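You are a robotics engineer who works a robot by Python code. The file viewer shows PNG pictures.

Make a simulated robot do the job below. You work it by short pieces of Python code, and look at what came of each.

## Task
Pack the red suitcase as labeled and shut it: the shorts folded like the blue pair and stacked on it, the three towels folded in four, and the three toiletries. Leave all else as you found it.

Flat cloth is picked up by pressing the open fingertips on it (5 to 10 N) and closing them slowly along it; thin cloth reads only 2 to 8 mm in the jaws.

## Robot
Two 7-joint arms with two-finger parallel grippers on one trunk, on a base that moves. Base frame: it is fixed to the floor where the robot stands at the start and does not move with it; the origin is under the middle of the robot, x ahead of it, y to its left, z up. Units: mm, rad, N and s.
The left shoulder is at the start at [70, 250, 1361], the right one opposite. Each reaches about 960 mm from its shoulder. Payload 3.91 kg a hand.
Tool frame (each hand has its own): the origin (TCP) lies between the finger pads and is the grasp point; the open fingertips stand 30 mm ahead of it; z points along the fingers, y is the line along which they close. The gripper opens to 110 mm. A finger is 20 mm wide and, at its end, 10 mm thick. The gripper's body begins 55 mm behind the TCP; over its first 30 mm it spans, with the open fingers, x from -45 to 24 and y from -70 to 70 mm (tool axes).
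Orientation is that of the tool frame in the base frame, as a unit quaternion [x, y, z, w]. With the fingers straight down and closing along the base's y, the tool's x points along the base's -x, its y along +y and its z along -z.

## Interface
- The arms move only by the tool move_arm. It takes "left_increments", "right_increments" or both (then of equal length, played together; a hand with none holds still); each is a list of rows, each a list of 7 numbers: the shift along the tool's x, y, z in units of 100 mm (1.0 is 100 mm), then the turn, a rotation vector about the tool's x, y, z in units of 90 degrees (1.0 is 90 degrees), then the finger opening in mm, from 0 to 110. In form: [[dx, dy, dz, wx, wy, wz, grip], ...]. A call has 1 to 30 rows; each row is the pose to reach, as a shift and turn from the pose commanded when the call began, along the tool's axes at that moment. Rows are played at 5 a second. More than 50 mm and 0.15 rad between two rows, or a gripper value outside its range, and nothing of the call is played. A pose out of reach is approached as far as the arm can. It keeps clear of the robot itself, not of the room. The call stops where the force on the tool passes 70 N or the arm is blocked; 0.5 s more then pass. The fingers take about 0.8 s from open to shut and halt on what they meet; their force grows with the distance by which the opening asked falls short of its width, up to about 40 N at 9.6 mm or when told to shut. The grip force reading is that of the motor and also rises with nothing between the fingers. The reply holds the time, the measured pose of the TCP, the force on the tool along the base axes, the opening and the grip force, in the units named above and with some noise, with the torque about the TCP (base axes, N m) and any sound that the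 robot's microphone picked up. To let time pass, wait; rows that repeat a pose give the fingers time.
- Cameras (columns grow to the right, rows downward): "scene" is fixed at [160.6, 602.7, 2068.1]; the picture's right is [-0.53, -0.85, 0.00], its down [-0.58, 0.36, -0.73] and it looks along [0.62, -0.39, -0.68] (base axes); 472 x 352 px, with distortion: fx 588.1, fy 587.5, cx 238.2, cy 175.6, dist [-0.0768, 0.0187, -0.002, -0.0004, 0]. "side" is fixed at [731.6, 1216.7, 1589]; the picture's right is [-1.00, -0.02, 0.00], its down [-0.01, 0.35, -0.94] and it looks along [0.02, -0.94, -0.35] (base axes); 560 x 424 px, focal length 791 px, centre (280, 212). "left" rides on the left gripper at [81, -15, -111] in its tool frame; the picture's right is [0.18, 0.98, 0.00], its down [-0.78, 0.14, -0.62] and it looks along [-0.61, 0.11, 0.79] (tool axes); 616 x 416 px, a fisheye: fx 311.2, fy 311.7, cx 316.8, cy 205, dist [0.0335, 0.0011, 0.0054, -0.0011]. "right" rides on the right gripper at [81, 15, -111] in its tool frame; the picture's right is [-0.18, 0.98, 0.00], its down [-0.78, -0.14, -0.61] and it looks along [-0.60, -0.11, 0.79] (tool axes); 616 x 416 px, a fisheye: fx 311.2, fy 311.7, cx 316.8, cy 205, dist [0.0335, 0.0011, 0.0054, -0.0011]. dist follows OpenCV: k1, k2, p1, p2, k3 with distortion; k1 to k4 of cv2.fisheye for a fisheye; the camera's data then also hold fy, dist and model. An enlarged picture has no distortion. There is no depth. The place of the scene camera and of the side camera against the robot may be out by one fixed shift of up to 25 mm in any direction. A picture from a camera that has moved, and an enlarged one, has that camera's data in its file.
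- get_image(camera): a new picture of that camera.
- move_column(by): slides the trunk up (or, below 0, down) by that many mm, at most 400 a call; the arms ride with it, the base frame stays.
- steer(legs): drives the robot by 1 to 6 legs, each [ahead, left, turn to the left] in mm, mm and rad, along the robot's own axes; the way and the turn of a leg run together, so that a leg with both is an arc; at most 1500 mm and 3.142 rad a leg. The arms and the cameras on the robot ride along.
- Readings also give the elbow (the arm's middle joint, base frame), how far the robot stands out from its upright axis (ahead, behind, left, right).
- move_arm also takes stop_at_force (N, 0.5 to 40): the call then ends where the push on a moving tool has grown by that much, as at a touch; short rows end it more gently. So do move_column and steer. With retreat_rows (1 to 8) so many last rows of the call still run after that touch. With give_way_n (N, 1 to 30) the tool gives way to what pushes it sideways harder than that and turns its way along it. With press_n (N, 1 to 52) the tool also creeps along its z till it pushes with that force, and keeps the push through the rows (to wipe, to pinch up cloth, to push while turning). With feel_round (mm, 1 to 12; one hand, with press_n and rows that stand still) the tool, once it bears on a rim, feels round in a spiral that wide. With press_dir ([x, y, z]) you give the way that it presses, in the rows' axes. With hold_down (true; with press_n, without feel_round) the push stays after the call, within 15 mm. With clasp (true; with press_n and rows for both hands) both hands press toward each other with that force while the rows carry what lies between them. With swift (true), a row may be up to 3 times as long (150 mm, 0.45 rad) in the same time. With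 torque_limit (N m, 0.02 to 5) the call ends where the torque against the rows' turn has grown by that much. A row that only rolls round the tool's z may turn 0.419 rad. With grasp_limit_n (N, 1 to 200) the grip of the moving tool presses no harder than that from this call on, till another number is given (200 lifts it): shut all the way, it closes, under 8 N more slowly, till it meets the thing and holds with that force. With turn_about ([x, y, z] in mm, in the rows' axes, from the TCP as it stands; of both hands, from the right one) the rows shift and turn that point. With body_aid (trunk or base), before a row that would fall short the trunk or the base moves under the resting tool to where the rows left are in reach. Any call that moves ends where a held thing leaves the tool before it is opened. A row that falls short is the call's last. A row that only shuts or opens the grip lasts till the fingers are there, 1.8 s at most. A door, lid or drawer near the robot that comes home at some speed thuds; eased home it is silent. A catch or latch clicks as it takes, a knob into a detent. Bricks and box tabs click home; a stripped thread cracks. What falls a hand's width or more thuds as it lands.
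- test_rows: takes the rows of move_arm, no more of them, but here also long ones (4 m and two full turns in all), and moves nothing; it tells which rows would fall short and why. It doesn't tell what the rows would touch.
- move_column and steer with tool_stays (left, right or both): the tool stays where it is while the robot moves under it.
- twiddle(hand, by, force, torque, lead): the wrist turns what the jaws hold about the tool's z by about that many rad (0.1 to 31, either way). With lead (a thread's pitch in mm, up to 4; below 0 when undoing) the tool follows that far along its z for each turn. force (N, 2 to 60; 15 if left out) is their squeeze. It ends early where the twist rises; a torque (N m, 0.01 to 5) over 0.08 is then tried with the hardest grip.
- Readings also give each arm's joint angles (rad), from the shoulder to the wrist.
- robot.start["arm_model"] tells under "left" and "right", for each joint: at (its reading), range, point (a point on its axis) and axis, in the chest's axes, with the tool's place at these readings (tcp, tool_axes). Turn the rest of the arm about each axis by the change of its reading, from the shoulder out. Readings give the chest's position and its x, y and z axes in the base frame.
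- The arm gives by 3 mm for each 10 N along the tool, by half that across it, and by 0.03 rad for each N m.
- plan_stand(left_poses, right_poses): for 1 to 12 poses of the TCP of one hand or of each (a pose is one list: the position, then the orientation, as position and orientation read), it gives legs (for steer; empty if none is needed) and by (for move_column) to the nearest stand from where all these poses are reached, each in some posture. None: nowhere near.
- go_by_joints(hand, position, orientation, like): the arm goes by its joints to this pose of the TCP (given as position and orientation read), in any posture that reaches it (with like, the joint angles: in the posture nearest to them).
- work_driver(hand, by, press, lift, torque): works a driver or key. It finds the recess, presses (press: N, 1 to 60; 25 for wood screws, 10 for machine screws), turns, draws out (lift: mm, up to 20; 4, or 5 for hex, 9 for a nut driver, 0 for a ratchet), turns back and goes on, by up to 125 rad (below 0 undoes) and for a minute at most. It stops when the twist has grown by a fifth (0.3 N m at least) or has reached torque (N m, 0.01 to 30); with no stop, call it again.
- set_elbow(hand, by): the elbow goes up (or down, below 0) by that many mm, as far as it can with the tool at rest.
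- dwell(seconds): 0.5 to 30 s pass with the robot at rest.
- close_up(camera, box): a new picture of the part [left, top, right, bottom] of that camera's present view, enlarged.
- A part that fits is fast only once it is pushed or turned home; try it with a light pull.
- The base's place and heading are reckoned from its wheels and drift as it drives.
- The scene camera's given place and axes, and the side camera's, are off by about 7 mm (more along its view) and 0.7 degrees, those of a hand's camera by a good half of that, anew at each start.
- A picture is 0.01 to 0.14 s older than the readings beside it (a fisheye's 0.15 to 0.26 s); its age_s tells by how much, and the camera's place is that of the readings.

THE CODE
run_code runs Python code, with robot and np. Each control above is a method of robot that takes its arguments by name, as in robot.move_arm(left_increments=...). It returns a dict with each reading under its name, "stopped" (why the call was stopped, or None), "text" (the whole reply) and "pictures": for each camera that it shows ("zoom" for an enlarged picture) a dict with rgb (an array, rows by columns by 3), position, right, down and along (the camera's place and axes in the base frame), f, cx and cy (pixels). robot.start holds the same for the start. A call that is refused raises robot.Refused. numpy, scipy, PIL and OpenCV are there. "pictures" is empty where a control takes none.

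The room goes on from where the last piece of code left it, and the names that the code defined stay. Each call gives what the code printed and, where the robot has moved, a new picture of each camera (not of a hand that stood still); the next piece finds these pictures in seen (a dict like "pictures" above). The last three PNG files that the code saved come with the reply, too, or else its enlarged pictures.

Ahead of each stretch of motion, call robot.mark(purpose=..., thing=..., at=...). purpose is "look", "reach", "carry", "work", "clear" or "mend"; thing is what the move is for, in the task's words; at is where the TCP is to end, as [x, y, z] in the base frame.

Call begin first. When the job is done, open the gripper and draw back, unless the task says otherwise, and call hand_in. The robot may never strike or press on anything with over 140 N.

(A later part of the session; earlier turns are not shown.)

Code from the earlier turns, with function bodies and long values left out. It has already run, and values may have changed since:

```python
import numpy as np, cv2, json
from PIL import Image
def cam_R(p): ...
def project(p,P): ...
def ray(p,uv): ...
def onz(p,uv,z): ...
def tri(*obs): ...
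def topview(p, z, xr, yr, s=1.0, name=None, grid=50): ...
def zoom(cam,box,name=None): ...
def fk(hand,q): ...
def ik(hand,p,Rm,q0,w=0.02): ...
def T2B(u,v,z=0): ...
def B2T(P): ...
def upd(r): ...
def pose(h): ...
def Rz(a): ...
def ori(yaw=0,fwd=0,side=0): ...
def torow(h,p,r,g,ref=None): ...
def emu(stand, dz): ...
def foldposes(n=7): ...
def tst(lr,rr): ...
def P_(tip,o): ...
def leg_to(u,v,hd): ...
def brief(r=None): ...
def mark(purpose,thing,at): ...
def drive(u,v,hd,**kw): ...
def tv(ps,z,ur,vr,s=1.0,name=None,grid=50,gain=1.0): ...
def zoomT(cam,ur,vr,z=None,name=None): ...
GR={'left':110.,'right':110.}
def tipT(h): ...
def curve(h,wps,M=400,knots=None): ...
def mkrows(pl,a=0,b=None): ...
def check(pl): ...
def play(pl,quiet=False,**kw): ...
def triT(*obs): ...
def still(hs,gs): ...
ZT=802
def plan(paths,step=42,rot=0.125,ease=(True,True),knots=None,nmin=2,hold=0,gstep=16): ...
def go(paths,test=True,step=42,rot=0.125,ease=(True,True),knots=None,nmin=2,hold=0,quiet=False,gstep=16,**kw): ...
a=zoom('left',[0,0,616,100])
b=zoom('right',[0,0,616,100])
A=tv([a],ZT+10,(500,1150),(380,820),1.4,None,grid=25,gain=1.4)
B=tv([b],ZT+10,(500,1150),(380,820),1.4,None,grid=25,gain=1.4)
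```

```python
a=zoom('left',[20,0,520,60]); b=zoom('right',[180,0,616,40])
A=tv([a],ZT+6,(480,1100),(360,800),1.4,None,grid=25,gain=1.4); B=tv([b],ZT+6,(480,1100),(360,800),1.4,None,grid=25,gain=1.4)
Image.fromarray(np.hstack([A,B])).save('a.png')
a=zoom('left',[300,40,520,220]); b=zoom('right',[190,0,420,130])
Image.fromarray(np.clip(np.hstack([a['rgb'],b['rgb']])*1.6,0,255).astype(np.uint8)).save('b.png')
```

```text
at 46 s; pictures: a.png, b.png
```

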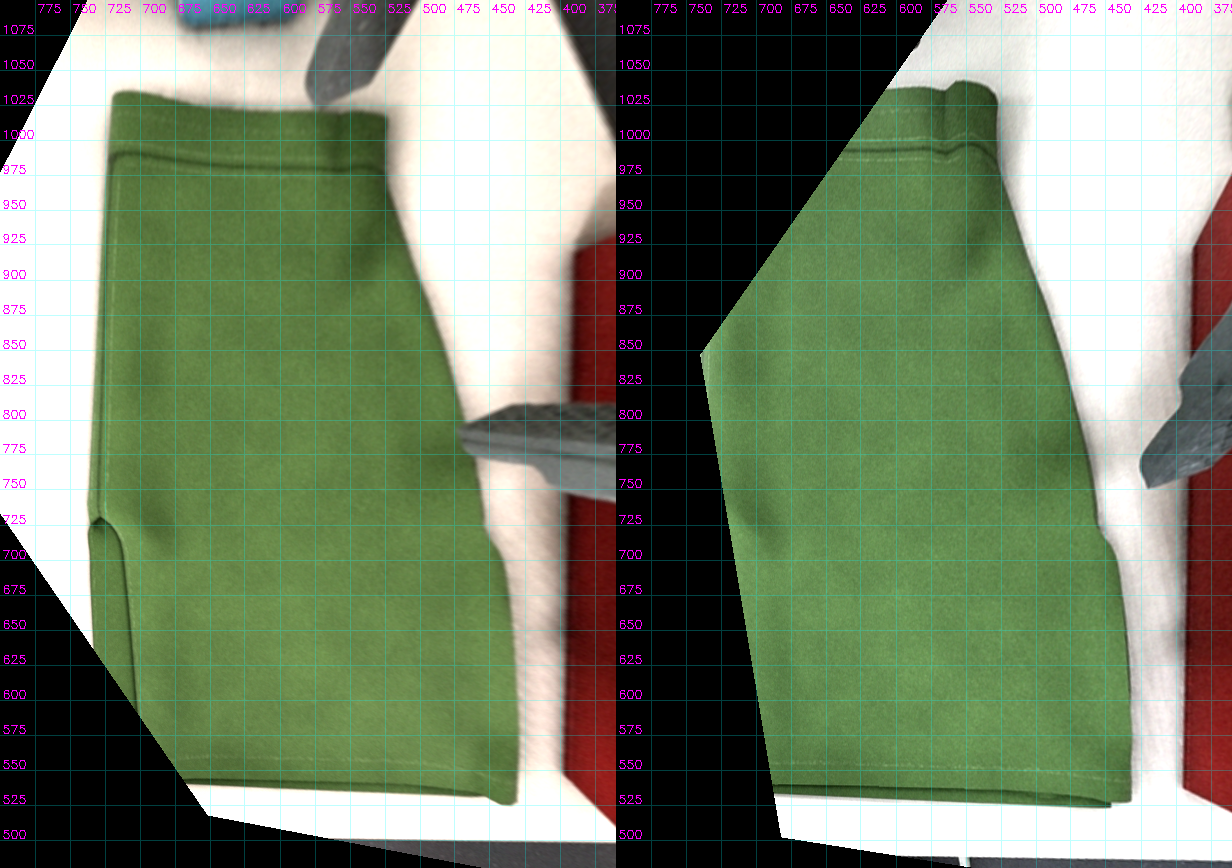

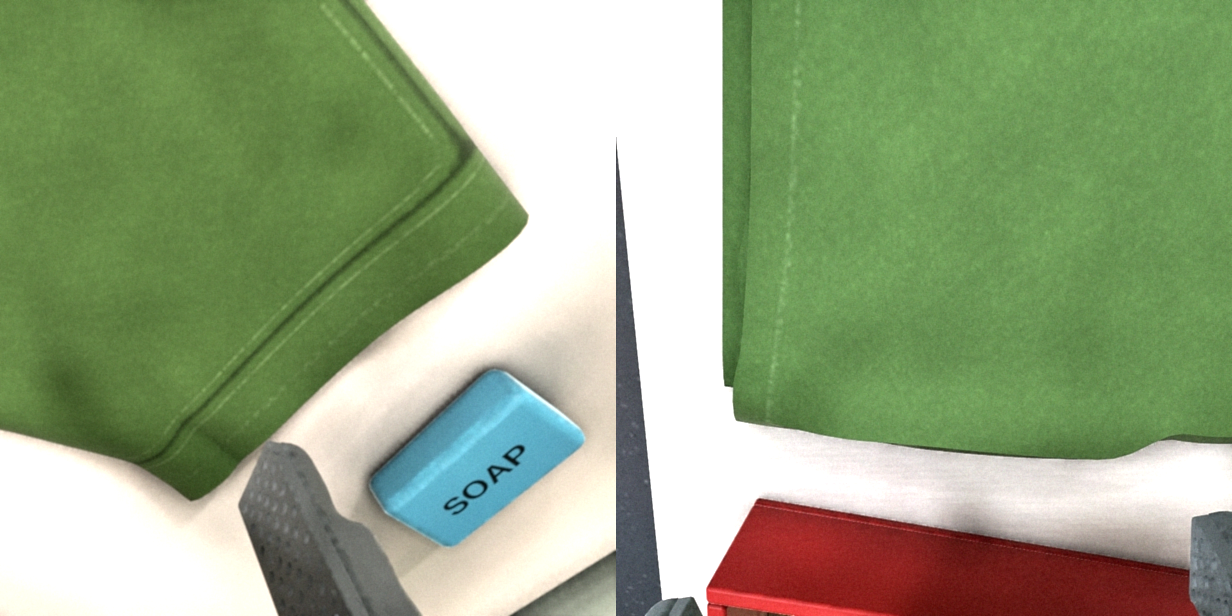

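```python
def TP(u,v,z,o): return P_(T2B(u,v,z),o)
for stand,dz in [((200,420,0),0),((200,420,0),80),((200,520,-15),0),((200,520,-15),80)]:
  for yr in (-90,90):
    f=emu(stand,dz); sg=-np.sign(yr)
    def seq(v0,v1,yaw):
        s=1 if yaw<0 else -1
        return [TP(755,v0,900,ori(yaw)),TP(755,v0,808,ori(yaw)),TP(755,v0,1185,ori(yaw)),TP(860,v1,1185,ori(yaw,0,15*s)),TP(900,v1,1085,ori(yaw,0,25*s)),TP(632,v1,840,ori(yaw,0,15*s))]
    print(stand,dz,yr,tst([torow('left',*f(*a),50) for a in seq(700,333,-90)],[torow('right',*f(*a),50) for a in seq(500,133,yr)]))
```

```text
(200, 420, 0) 0 -90 every row is in reach
(200, 420, 0) 0 90 every row is in reach
(200, 420, 0) 80 -90 every row is in reach
(200, 420, 0) 80 90 every row is in reach
(200, 520, -15) 0 -90 every row is in reach
(200, 520, -15) 0 90 every row is in reach
(200, 520, -15) 80 -90 every row is in reach
(200, 520, -15) 80 90 every row is in reach
at 46 s; pictures: scene, side
```

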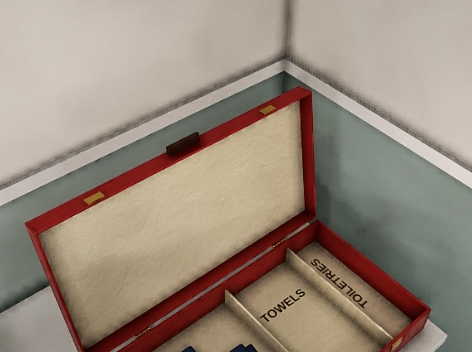

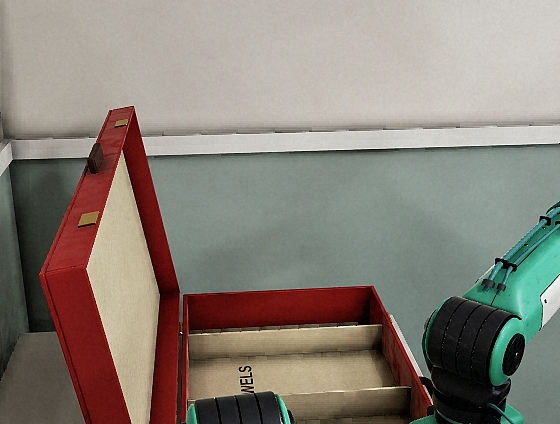

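```python
mark('reach','shorts',T2B(755,700,ZT+36))
r=drive(200,505,-12)
r=go({'left':[((755,697,900),ori(-90),56)],'right':[((755,505,900),ori(-90),56)]})
a=zoom('left',[60,0,560,60]); b=zoom('right',[60,0,560,60])
A=tv([a],ZT+8,(480,1100),(360,800),1.4,None,grid=25,gain=1.4); B=tv([b],ZT+8,(480,1100),(360,800),1.4,None,grid=25,gain=1.4)
Image.fromarray(np.hstack([A,B])).save('a.png')
```

```text
t 48.7 base(T) [200. 496.] -12.8 chest z 1250.9
  left tip(T) [881.7 518.9 984.5] z [ 0. -0. -1.] y [ 0.7   0.71 -0.  ] grip 108.2 0.0 F [0.1, 0.1, -0.2] elbow(T) [ 695.  844. 1176.]
  right tip(T) [709.5 311.6 984.6] z [ 0.  0. -1.] y [0.76 0.65 0.  ] grip 108.8 0.0 F [0.0, 0.1, -0.2] elbow(T) [ 526.   -9. 1257.]
t 50.8 base(T) [200. 496.] -12.8 chest z 1250.2
  left tip(T) [755.2 698.3 899.8] z [ 0. -0. -1.] y [1. 0. 0.] grip 56.0 0.1 F [0.7, -0.1, -0.5] elbow(T) [ 578. 1022. 1171.]
  right tip(T) [754.4 506.  900. ] z [ 0.  0. -1.] y [1. 0. 0.] grip 56.0 0.1 F [-0.1, 0.1, 0.3] elbow(T) [ 602.  173. 1196.]
  >> ["left joints allow a turn about the tool's z of: [2.443, -3.491]", "right joints allow a turn about the tool's z of: [0.175, -5.76]"]
at 51 s; pictures: scene, right, left, side, a.png
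```

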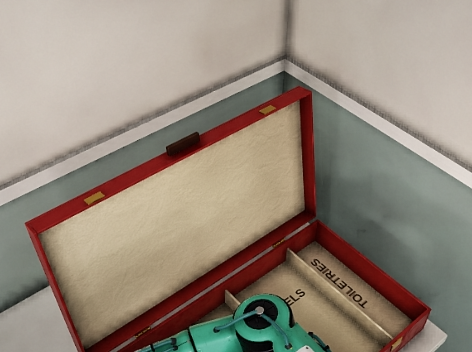

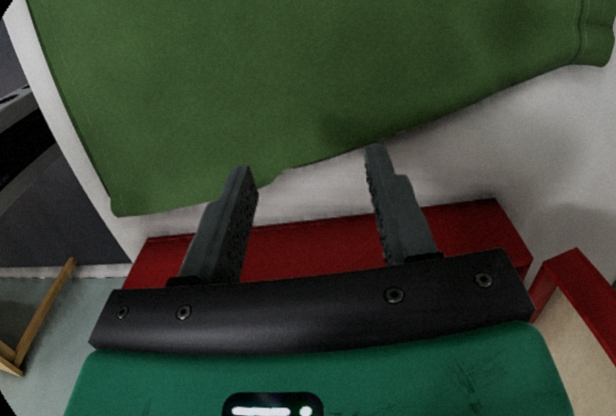

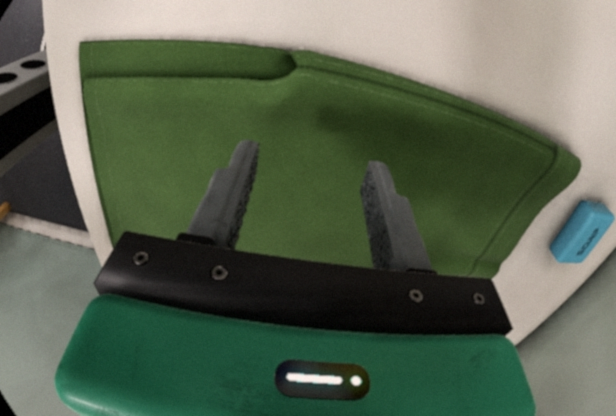

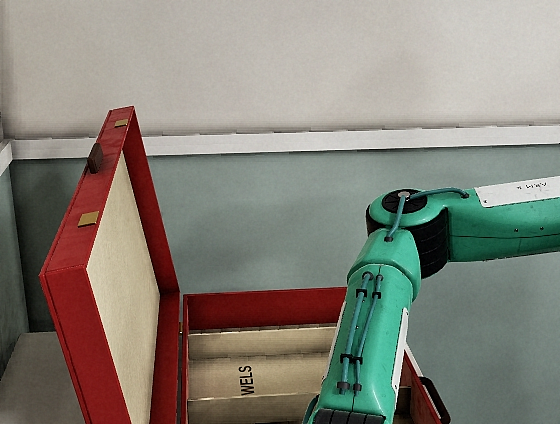

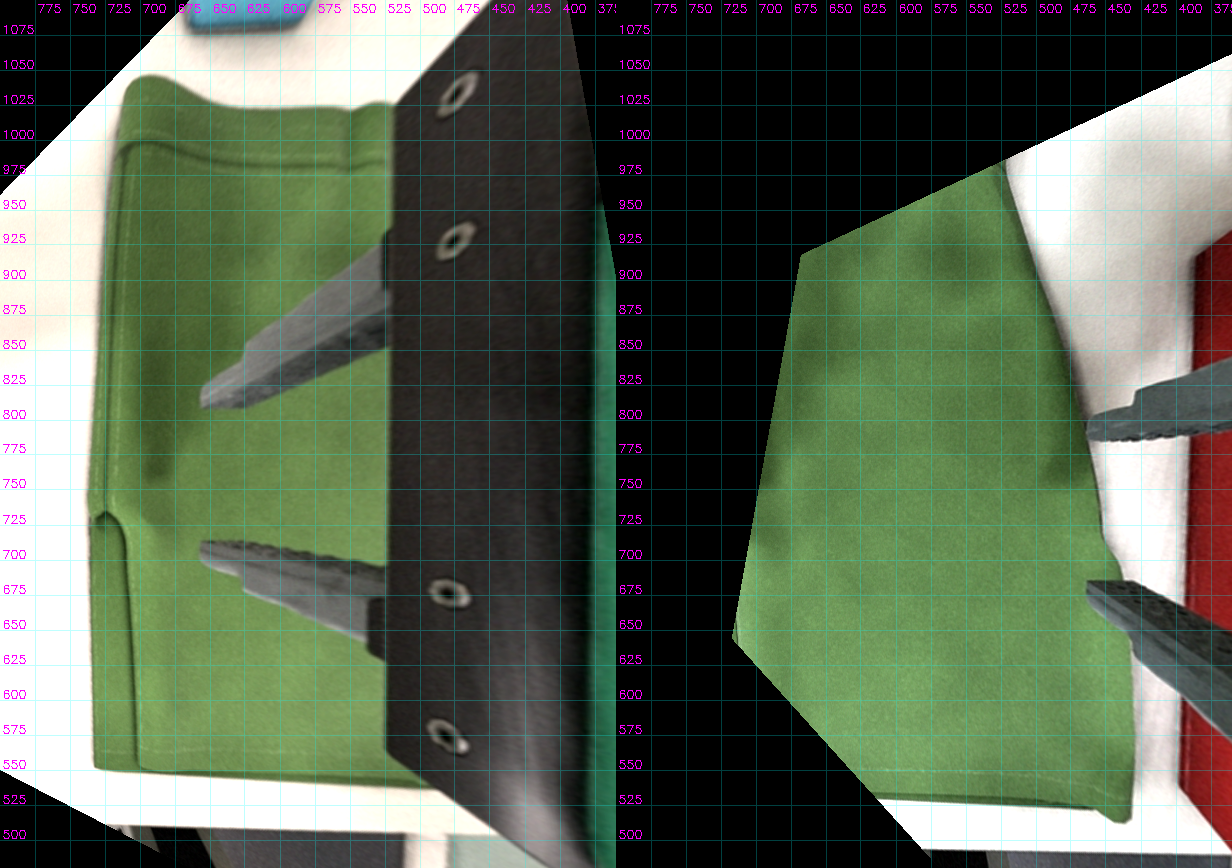

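```python
def pinch(hs,g0,n=6,press=8,wait=6,shift=None):
    gs=[g0]*wait+list(np.linspace(g0,0,n+1)[1:])+[0]
    kw={}
    for h in hs:
        s=(shift or {}).get(h,0)
        kw[h+'_increments']=[[0,s*(g0-max(g,4))/2/100,0,0,0,0,float(g)] for g in gs]; GR[h]=0.
    r=upd(robot.move_arm(**kw,press_n=press)); brief(r); return r
r=go({'left':[((758,691,812),ori(-90),56)],'right':[((744,505,812),ori(-90),56)]},step=34)
mark('work','shorts',T2B(758,691,ZT+36))
r=pinch(['left','right'],56,wait=7)
a=zoom('left',[200,40,440,260])['rgb']; b=zoom('right',[190,40,430,260])['rgb']
Image.fromarray(np.hstack([a,b])).save('a.png')
```

```text
t 52.1 base(T) [200. 496.] -12.8 chest z 1250.9
  left tip(T) [757.2 691.1 811.3] z [ 0.  0. -1.] y [ 1.   -0.01  0.  ] grip 56.0 0.0 F [0.3, 0.0, -0.4] elbow(T) [ 584. 1004. 1134.]
  right tip(T) [744.9 504.9 811.1] z [ 0. -0. -1.] y [1. 0. 0.] grip 56.0 0.1 F [0.1, 0.0, 0.3] elbow(T) [ 594.  183. 1146.]
  >> ["left joints allow a turn about the tool's z of: [2.618, -3.491]", "right joints allow a turn about the tool's z of: [0.175, -5.76]"]
t 55.9 base(T) [200. 496.] -12.8 chest z 1251.5
  left tip(T) [758.2 690.1 806.4] z [ 0.   -0.01 -1.  ] y [ 1.   -0.01  0.  ] grip 3.8 39.9 F [1.5, -0.3, 8.3] elbow(T) [ 584. 1003. 1132.]
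  right tip(T) [744.7 505.7 808.5] z [ 0. -0. -1.] y [1. 0. 0.] grip 11.5 40.0 F [0.5, 1.2, 8.3] elbow(T) [ 593.  184. 1143.]
at 56 s; pictures: scene, right, left, side, a.png
```

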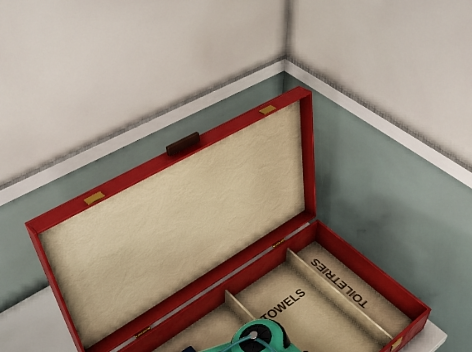

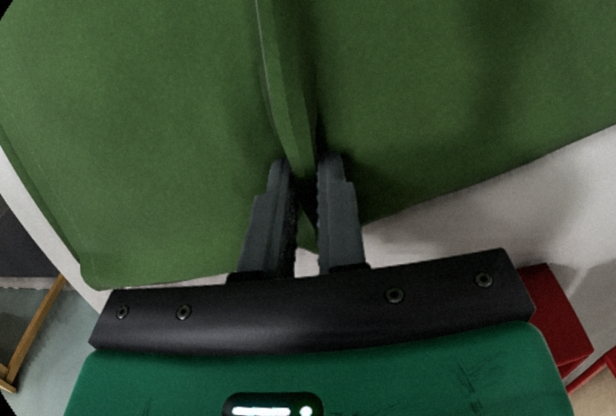

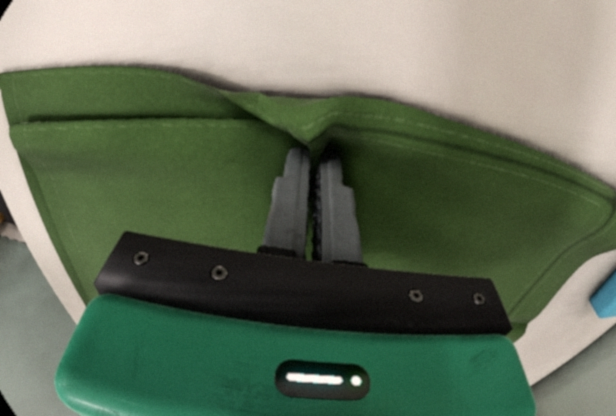

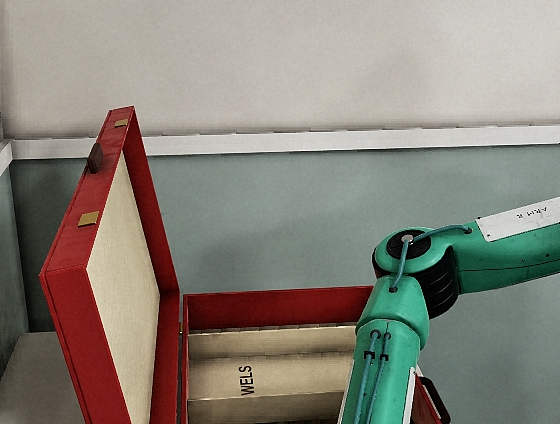

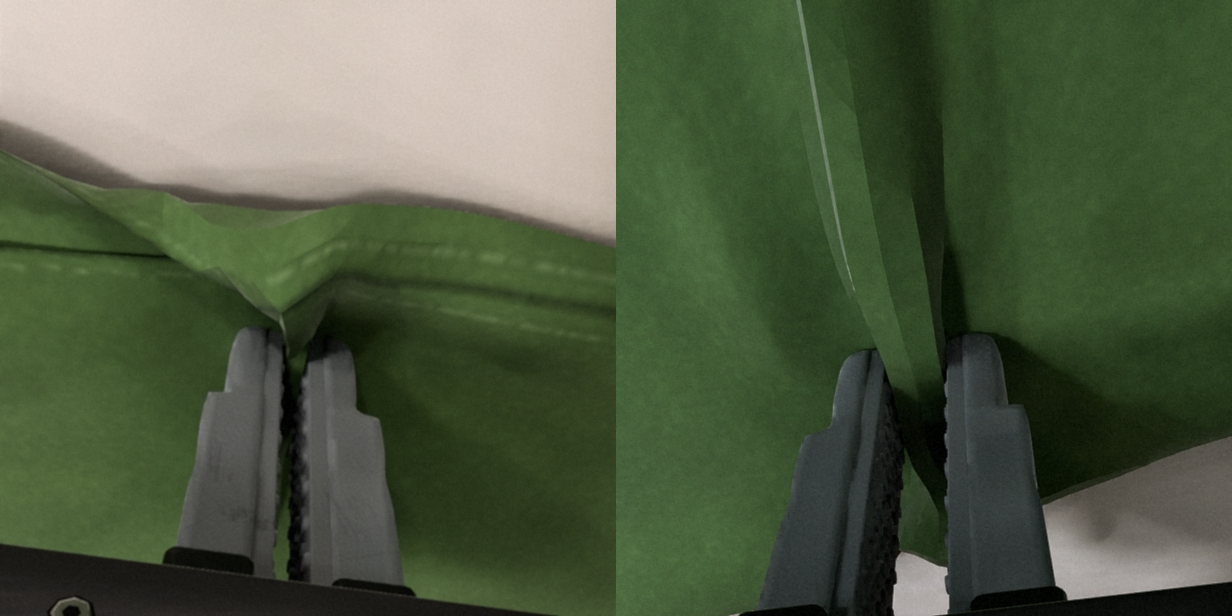

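```python
mark('carry','shorts',T2B(632,330,870))
r=go({'left':[((760,690,1010),None,0)],'right':[((746,506,1012),None,0)]},step=30)
a=zoom('left',[120,0,500,260])['rgb']; b=zoom('right',[120,0,500,260])['rgb']
Image.fromarray(np.clip(np.hstack([a,b])*1.4,0,255).astype(np.uint8)).save('a.png')
```

```text
t 58.1 base(T) [200. 496.] -12.8 chest z 1250.4
  left tip(T) [ 761.   689.3 1006.4] z [-0.  0. -1.] y [ 1. -0. -0.] grip 3.8 40.0 F [0.2, -1.0, -0.9] elbow(T) [ 590. 1019. 1202.]
  right tip(T) [ 746.4  506.3 1008.4] z [ 0. -0. -1.] y [1. 0. 0.] grip 10.2 37.7 F [0.0, 1.3, -1.5] elbow(T) [ 604.  162. 1253.]
  >> ["left joints allow a turn about the tool's z of: [2.443, -3.316]", "right joints allow a turn about the tool's z of: [0.175, -5.76]"]
at 58 s; pictures: scene, right, left, side, a.png
```

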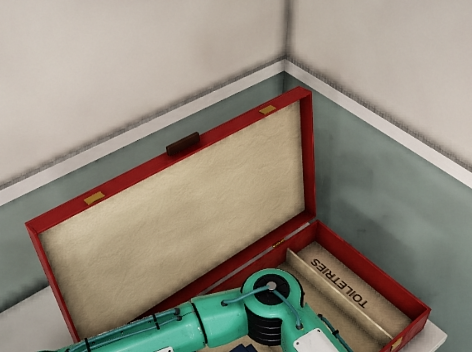

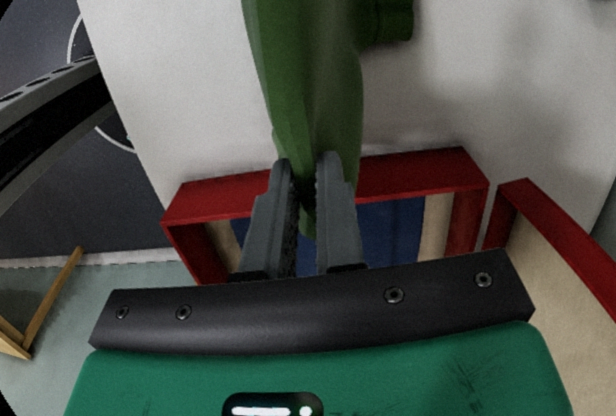

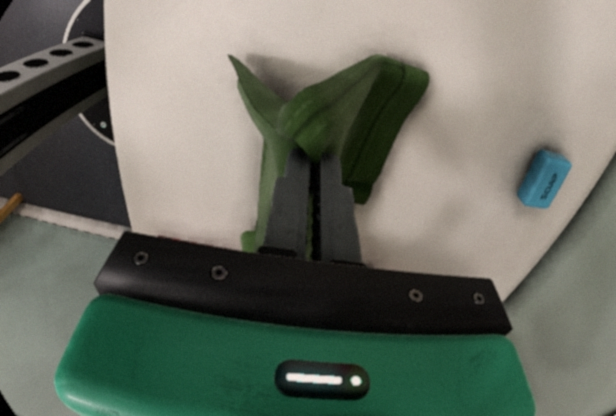

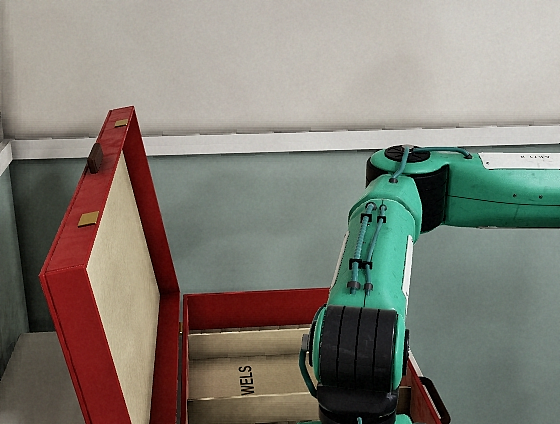

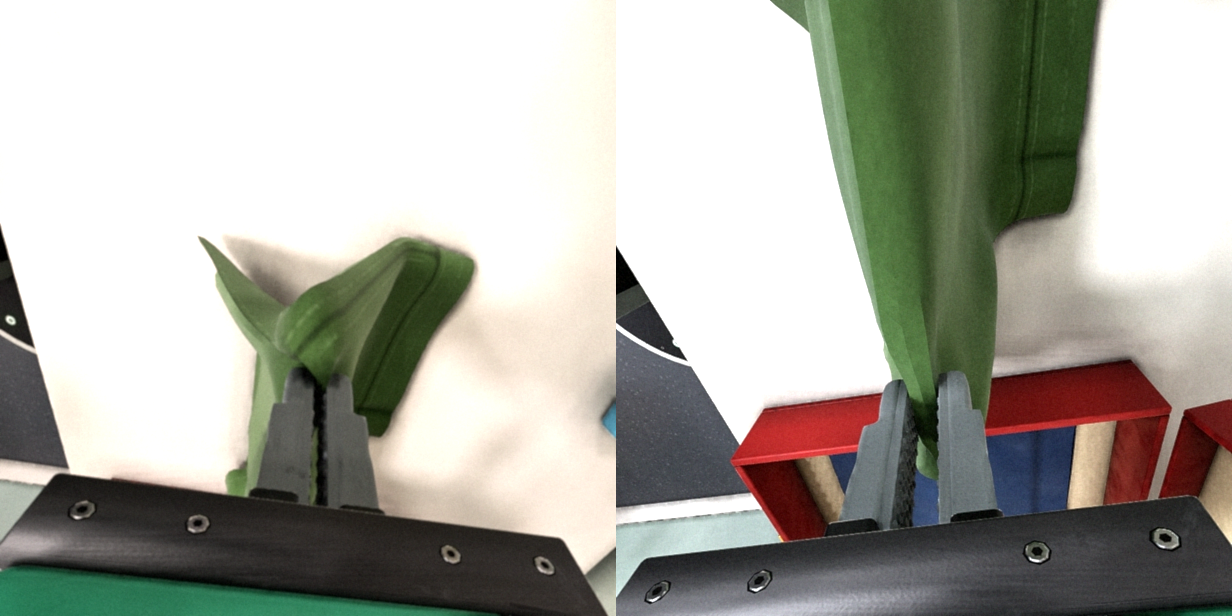

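```python
r=go({'left':[((765,685,1130),None,0),((790,590,1185),None,0),((850,326,1185),ori(-90,0,8),0)],
      'right':[((751,501,1132),None,0),((776,406,1187),None,0),((838,142,1187),ori(-90,0,8),0)]},step=34)
robot.dwell(seconds=0.8)
a=zoom('left',[60,0,560,260]); b=zoom('right',[60,0,560,260])
A=tv([a],ZT+22,(480,1000),(-50,500),1.3,None,grid=25,gain=1.4); B=tv([b],ZT+22,(480,1000),(-50,500),1.3,None,grid=25,gain=1.4)
Image.fromarray(np.hstack([A,B])).save('a.png')
```

```text
t 63.3 base(T) [200. 496.] -12.8 chest z 1251.2
  left tip(T) [ 847.7  323.4 1186. ] z [ 0.14  0.   -0.99] y [0.99 0.   0.14] grip 3.8 40.3 F [0.3, -2.2, -1.2] elbow(T) [ 707.  675. 1337.]
  right tip(T) [ 837.2  139.  1186.2] z [ 0.14  0.   -0.99] y [ 0.99 -0.01  0.14] grip 10.2 37.0 F [-0.1, 2.3, -1.6] elbow(T) [ 491.  -41. 1318.]
  >> ["left joints allow a turn about the tool's z of: [2.618, -3.316]", "right joints allow a turn about the tool's z of: [0.873, -5.061]"]
at 64 s; pictures: scene, right, left, side, a.png
```

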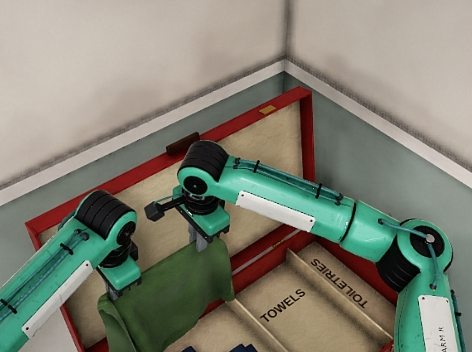

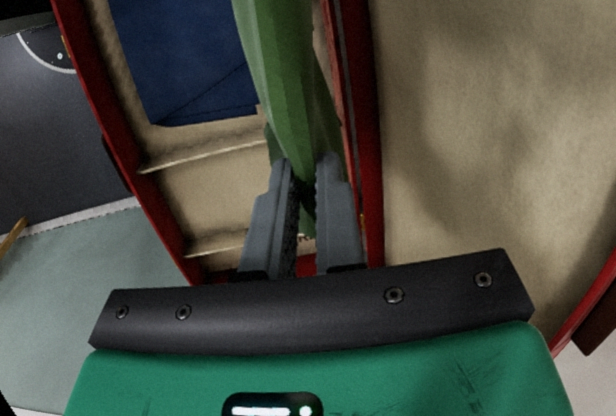

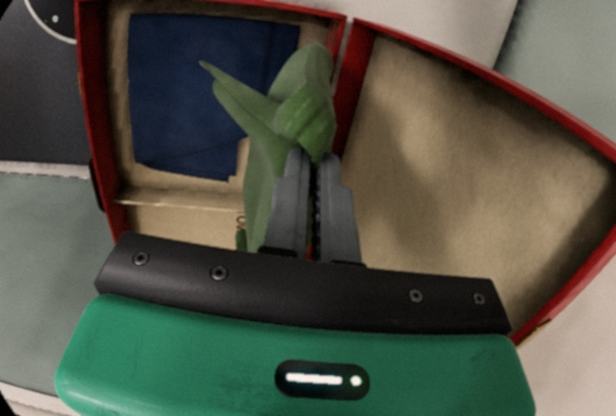

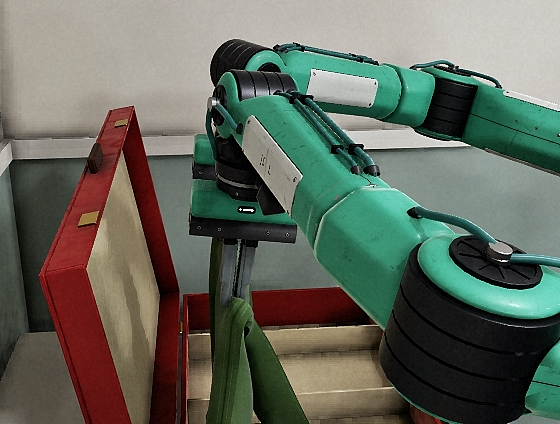

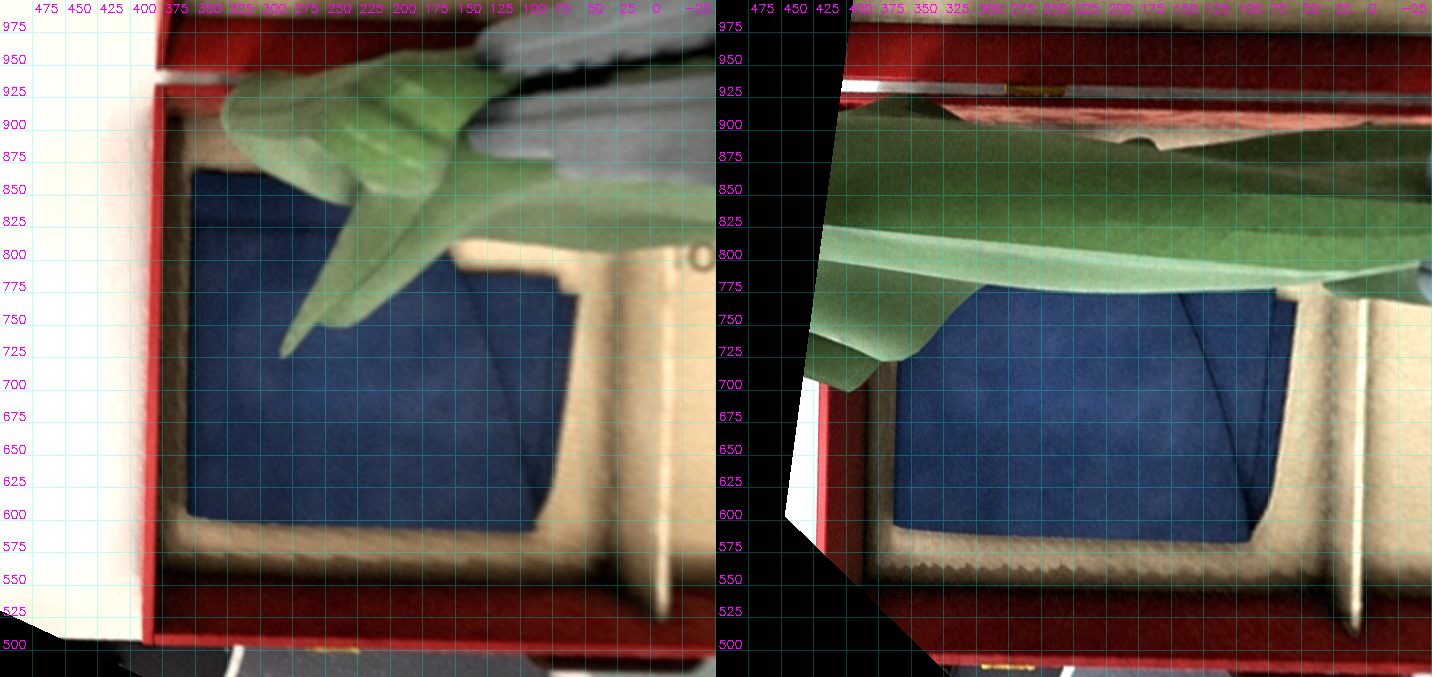

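```python
sd=zoom('side',[150,260,400,424],'a.png'); sd2=zoom('side',[100,400,460,424],'b.png')
rr=zoom('right',[120,0,440,10],'c.png')
L4=robot.get_image(camera='left')['pictures']['left']
```

```text
at 68 s; pictures: a.png, b.png, c.png
```

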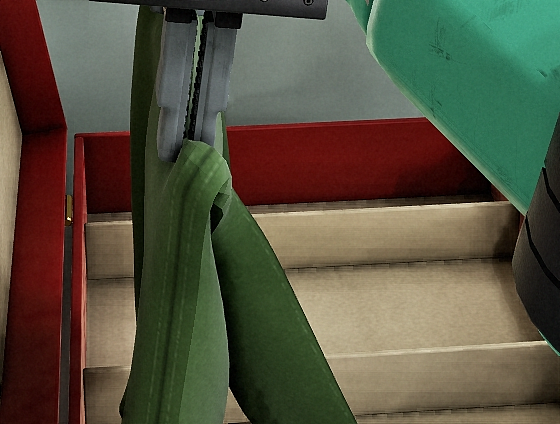

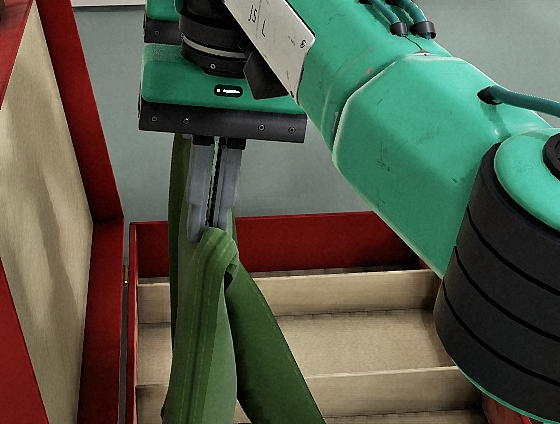

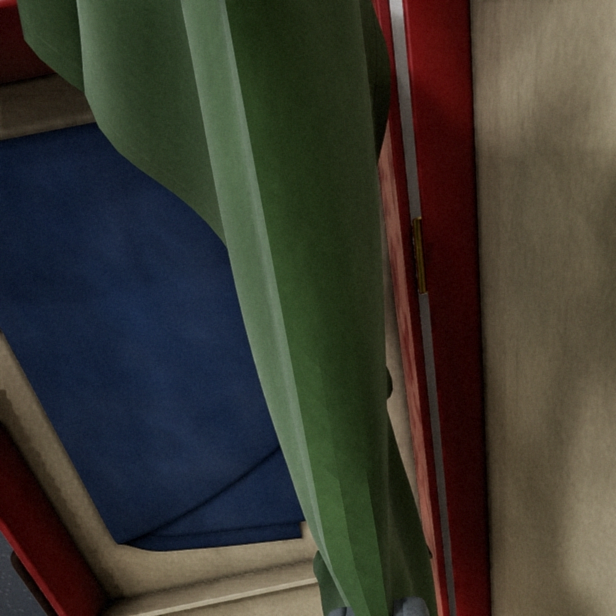

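```python
for z in (980,1000,1020): print(z,B2T(onz(L4,(200,62),z)).round(),B2T(onz(L4,(212,84),z)).round(),B2T(onz(rr,(20,30),z)).round(), B2T(onz(L4,(318,43),z-60)).round())
```

```text
980 [749. 319. 980.] [763. 295. 980.] [738. 346. 980.] [883. 344. 920.]
1000 [ 753.  324. 1000.] [ 766.  301. 1000.] [ 743.  339. 1000.] [879. 347. 940.]
1020 [ 756.  329. 1020.] [ 769.  308. 1020.] [ 749.  331. 1020.] [876. 350. 960.]
at 68 s; pictures: none, as the robot has not moved
```

```python
def both(seq,vl,vr,du=-11,yawl=-90,yawr=-90):
    return {'left':[((u,vl,z),ori(yawl,0,t),0) for u,z,t in seq],'right':[((u+du,vr,z),ori(yawr,0,t),0) for u,z,t in seq]}
r=go(both([(868,1125,14),(880,1065,22),(902,1008,28),(880,985,28),(790,935,26)],316,133),step=26)
a=zoom('left',[60,0,560,260]); b=zoom('right',[60,0,560,260])
Image.fromarray(np.clip(np.hstack([a['rgb'],b['rgb']])*1.4,0,255).astype(np.uint8)).save('a.png')
```

```text
t 70.8 base(T) [200. 496.] -12.8 chest z 1250.2
  left tip(T) [789.5 315.8 933.8] z [ 0.44 -0.   -0.9 ] y [ 0.9  -0.01  0.44] grip 3.5 40.4 F [-0.2, -2.1, -0.6] elbow(T) [ 716.  679. 1218.]
  right tip(T) [778.7 133.2 935.1] z [ 0.44  0.   -0.9 ] y [0.9  0.   0.44] grip 9.6 34.5 F [0.0, 2.2, -0.6] elbow(T) [ 405. -107. 1198.]
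  >> ["left joints allow a turn about the tool's z of: [3.316, -3.665]", "right joints allow a turn about the tool's z of: [0.698, -5.76]"]
at 71 s; pictures: scene, right, left, side, a.png
```

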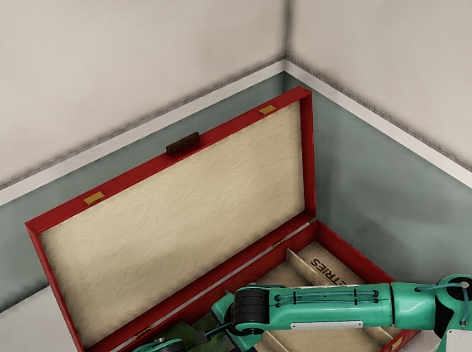

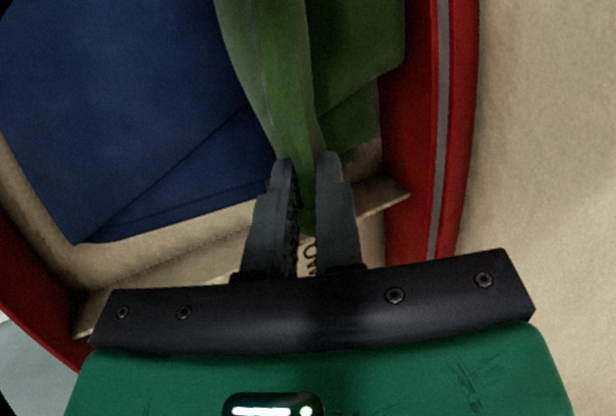

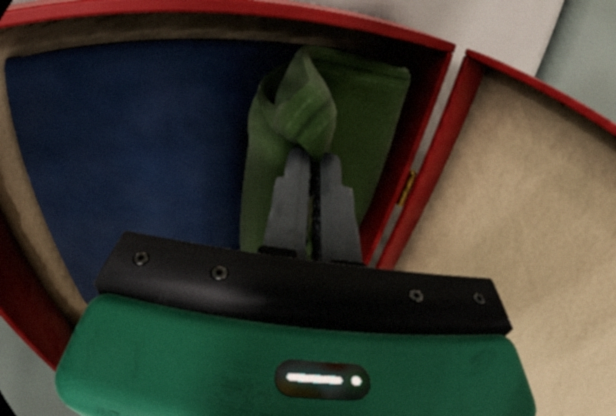

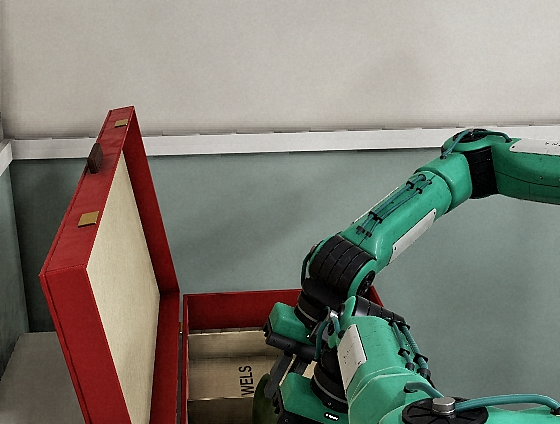

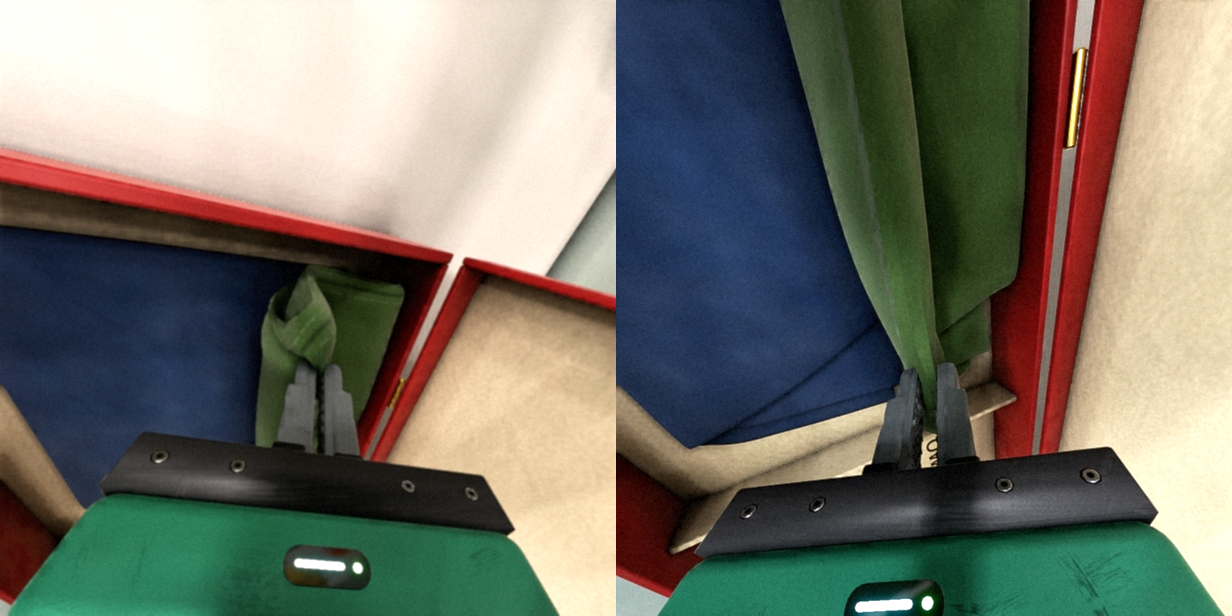

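```python
r=go(both([(720,930,24),(655,912,20)],317,134),step=26)
a=zoom('left',[200,0,600,260]); b=zoom('right',[200,0,600,260])
Image.fromarray(np.clip(np.hstack([a['rgb'],b['rgb']])*1.4,0,255).astype(np.uint8)).save('a.png')
A=tv([a],ZT+26,(480,1000),(-50,500),1.3,None,grid=25,gain=1.4); B=tv([b],ZT+26,(480,1000),(-50,500),1.3,None,grid=25,gain=1.4)
Image.fromarray(np.hstack([A,B])).save('b.png')
```

```text
t 73.0 base(T) [200. 496.] -12.8 chest z 1250.5
  left tip(T) [655.4 316.2 912.5] z [ 0.34  0.   -0.94] y [0.94 0.   0.34] grip 3.5 40.4 F [0.4, -2.8, -0.7] elbow(T) [ 710.  657. 1191.]
  right tip(T) [645.  134.4 912.1] z [ 0.34 -0.   -0.94] y [0.94 0.   0.34] grip 9.6 33.1 F [0.2, 2.8, -0.6] elbow(T) [ 331. -139. 1197.]
  >> ["left joints allow a turn about the tool's z of: [3.665, -2.967]", "right joints allow a turn about the tool's z of: [0.524, -5.934]"]
at 73 s; pictures: scene, right, left, side, a.png, b.png
```

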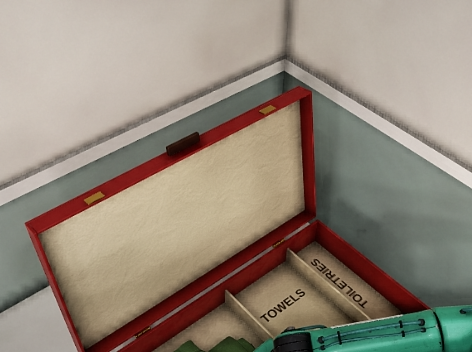

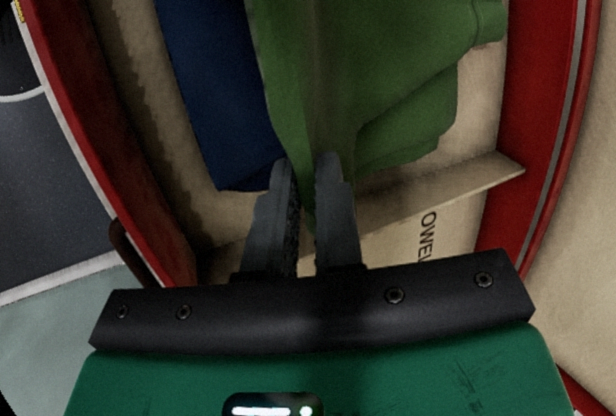

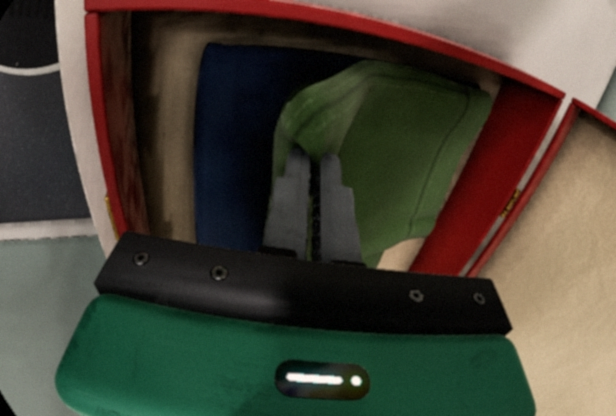

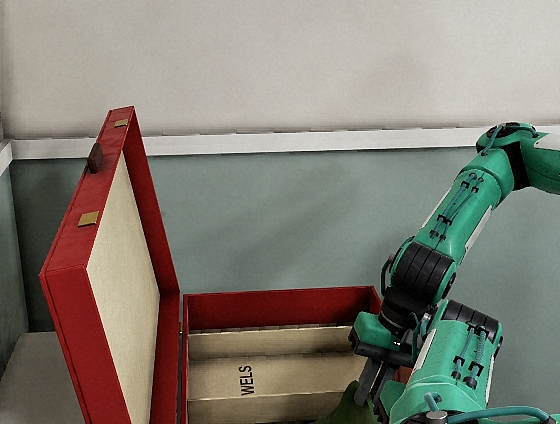

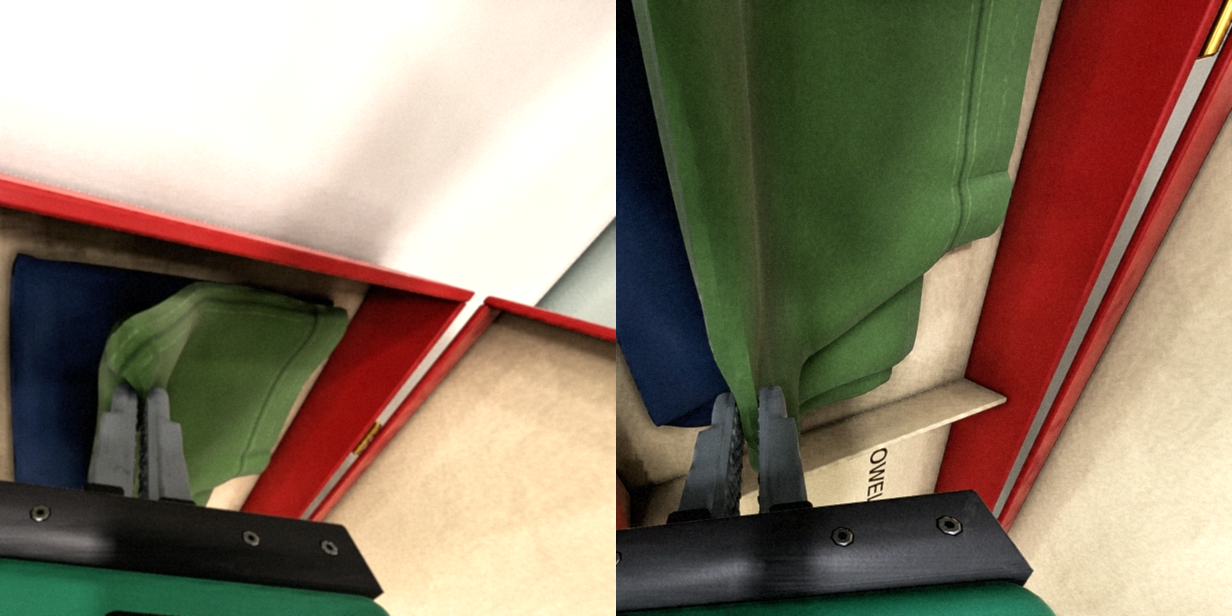

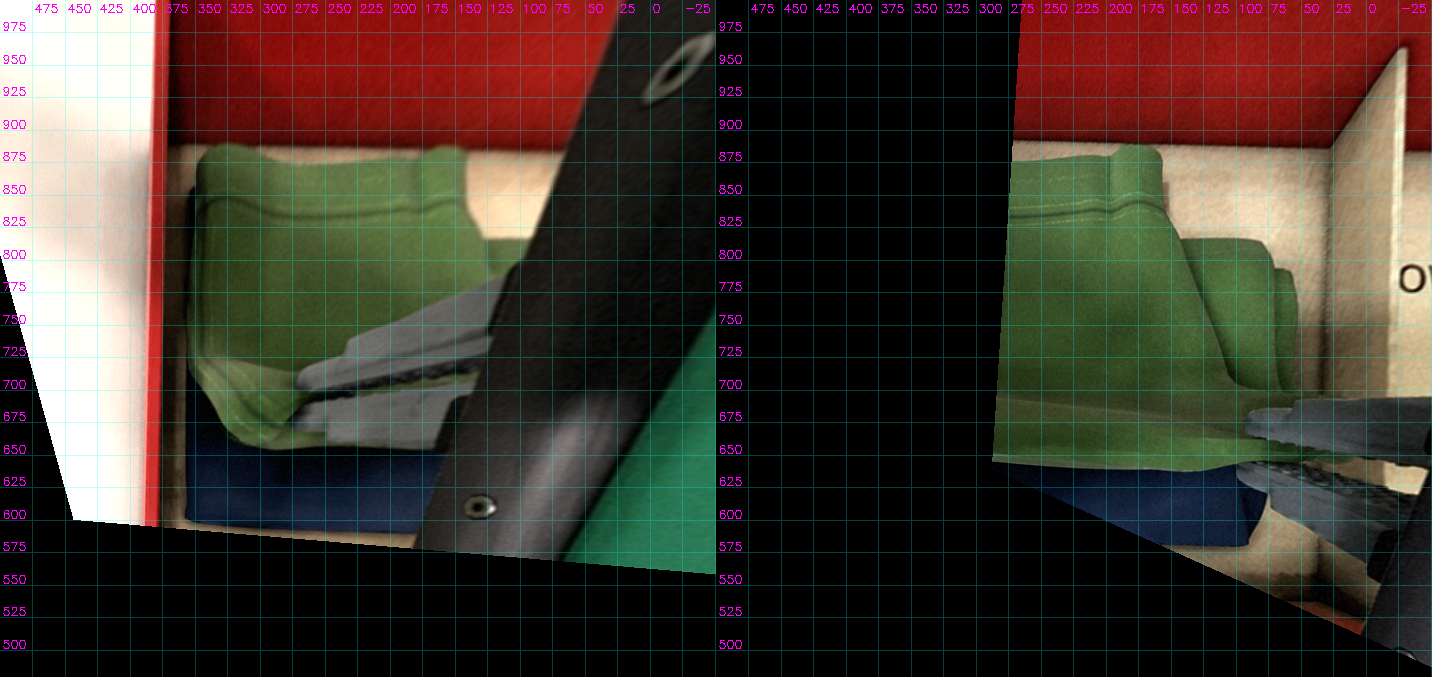

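```python
r=go(both([(630,880,18),(619,842,14)],317,134),step=22)
mark('clear','shorts',T2B(700,317,1030))
r=go({'left':[((617,317,846),None,32),((614,317,885),None,40),((690,317,1010),ori(-60),60)],
      'right':[((606,134,846),None,36),((603,134,885),None,42),((680,120,1010),ori(-60),60)]},knots=[0,0.2,0.45,1],gstep=12)
a=zoom('left',[60,0,560,200]); b=zoom('right',[160,0,600,200])
Image.fromarray(np.clip(np.hstack([a['rgb'],b['rgb']])*1.4,0,255).astype(np.uint8)).save('a.png')
A=tv([a],ZT+30,(480,1000),(-50,500),1.3,None,grid=25,gain=1.4); B=tv([b],ZT+30,(480,1000),(-50,500),1.3,None,grid=25,gain=1.4)
Image.fromarray(np.hstack([A,B])).save('b.png')
```

```text
t 74.9 base(T) [200. 496.] -12.8 chest z 1250.4
  left tip(T) [617.7 317.2 842.5] z [ 0.24 -0.   -0.97] y [0.97 0.   0.24] grip 3.5 39.9 F [0.6, -3.6, 1.5] elbow(T) [ 698.  653. 1144.]
  right tip(T) [607.1 134.4 842.1] z [ 0.25  0.   -0.97] y [ 0.97 -0.    0.25] grip 9.6 34.1 F [0.2, 4.3, 1.6] elbow(T) [ 328. -137. 1175.]
  >> ["left joints allow a turn about the tool's z of: [3.665, -3.316]", "right joints allow a turn about the tool's z of: [0.524, -5.934]"]
t 79.7 base(T) [200. 496.] -12.8 chest z 1251.6
  left tip(T) [ 692.2  319.2 1008.5] z [ 0.  0. -1.] y [0.87 0.5  0.  ] grip 60.2 0.0 F [0.0, -0.1, -0.4] elbow(T) [ 716.  690. 1205.]
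  right tip(T) [ 682.7  121.1 1009.1] z [-0.  0. -1.] y [ 0.87  0.5  -0.  ] grip 60.2 0.0 F [-0.2, 0.1, -0.1] elbow(T) [ 396. -116. 1247.]
  >> ["left joints allow a turn about the tool's z of: [3.491, -2.443]", "right joints allow a turn about the tool's z of: [1.222, -4.712]"]
at 80 s; pictures: scene, right, left, side, a.png, b.png
```

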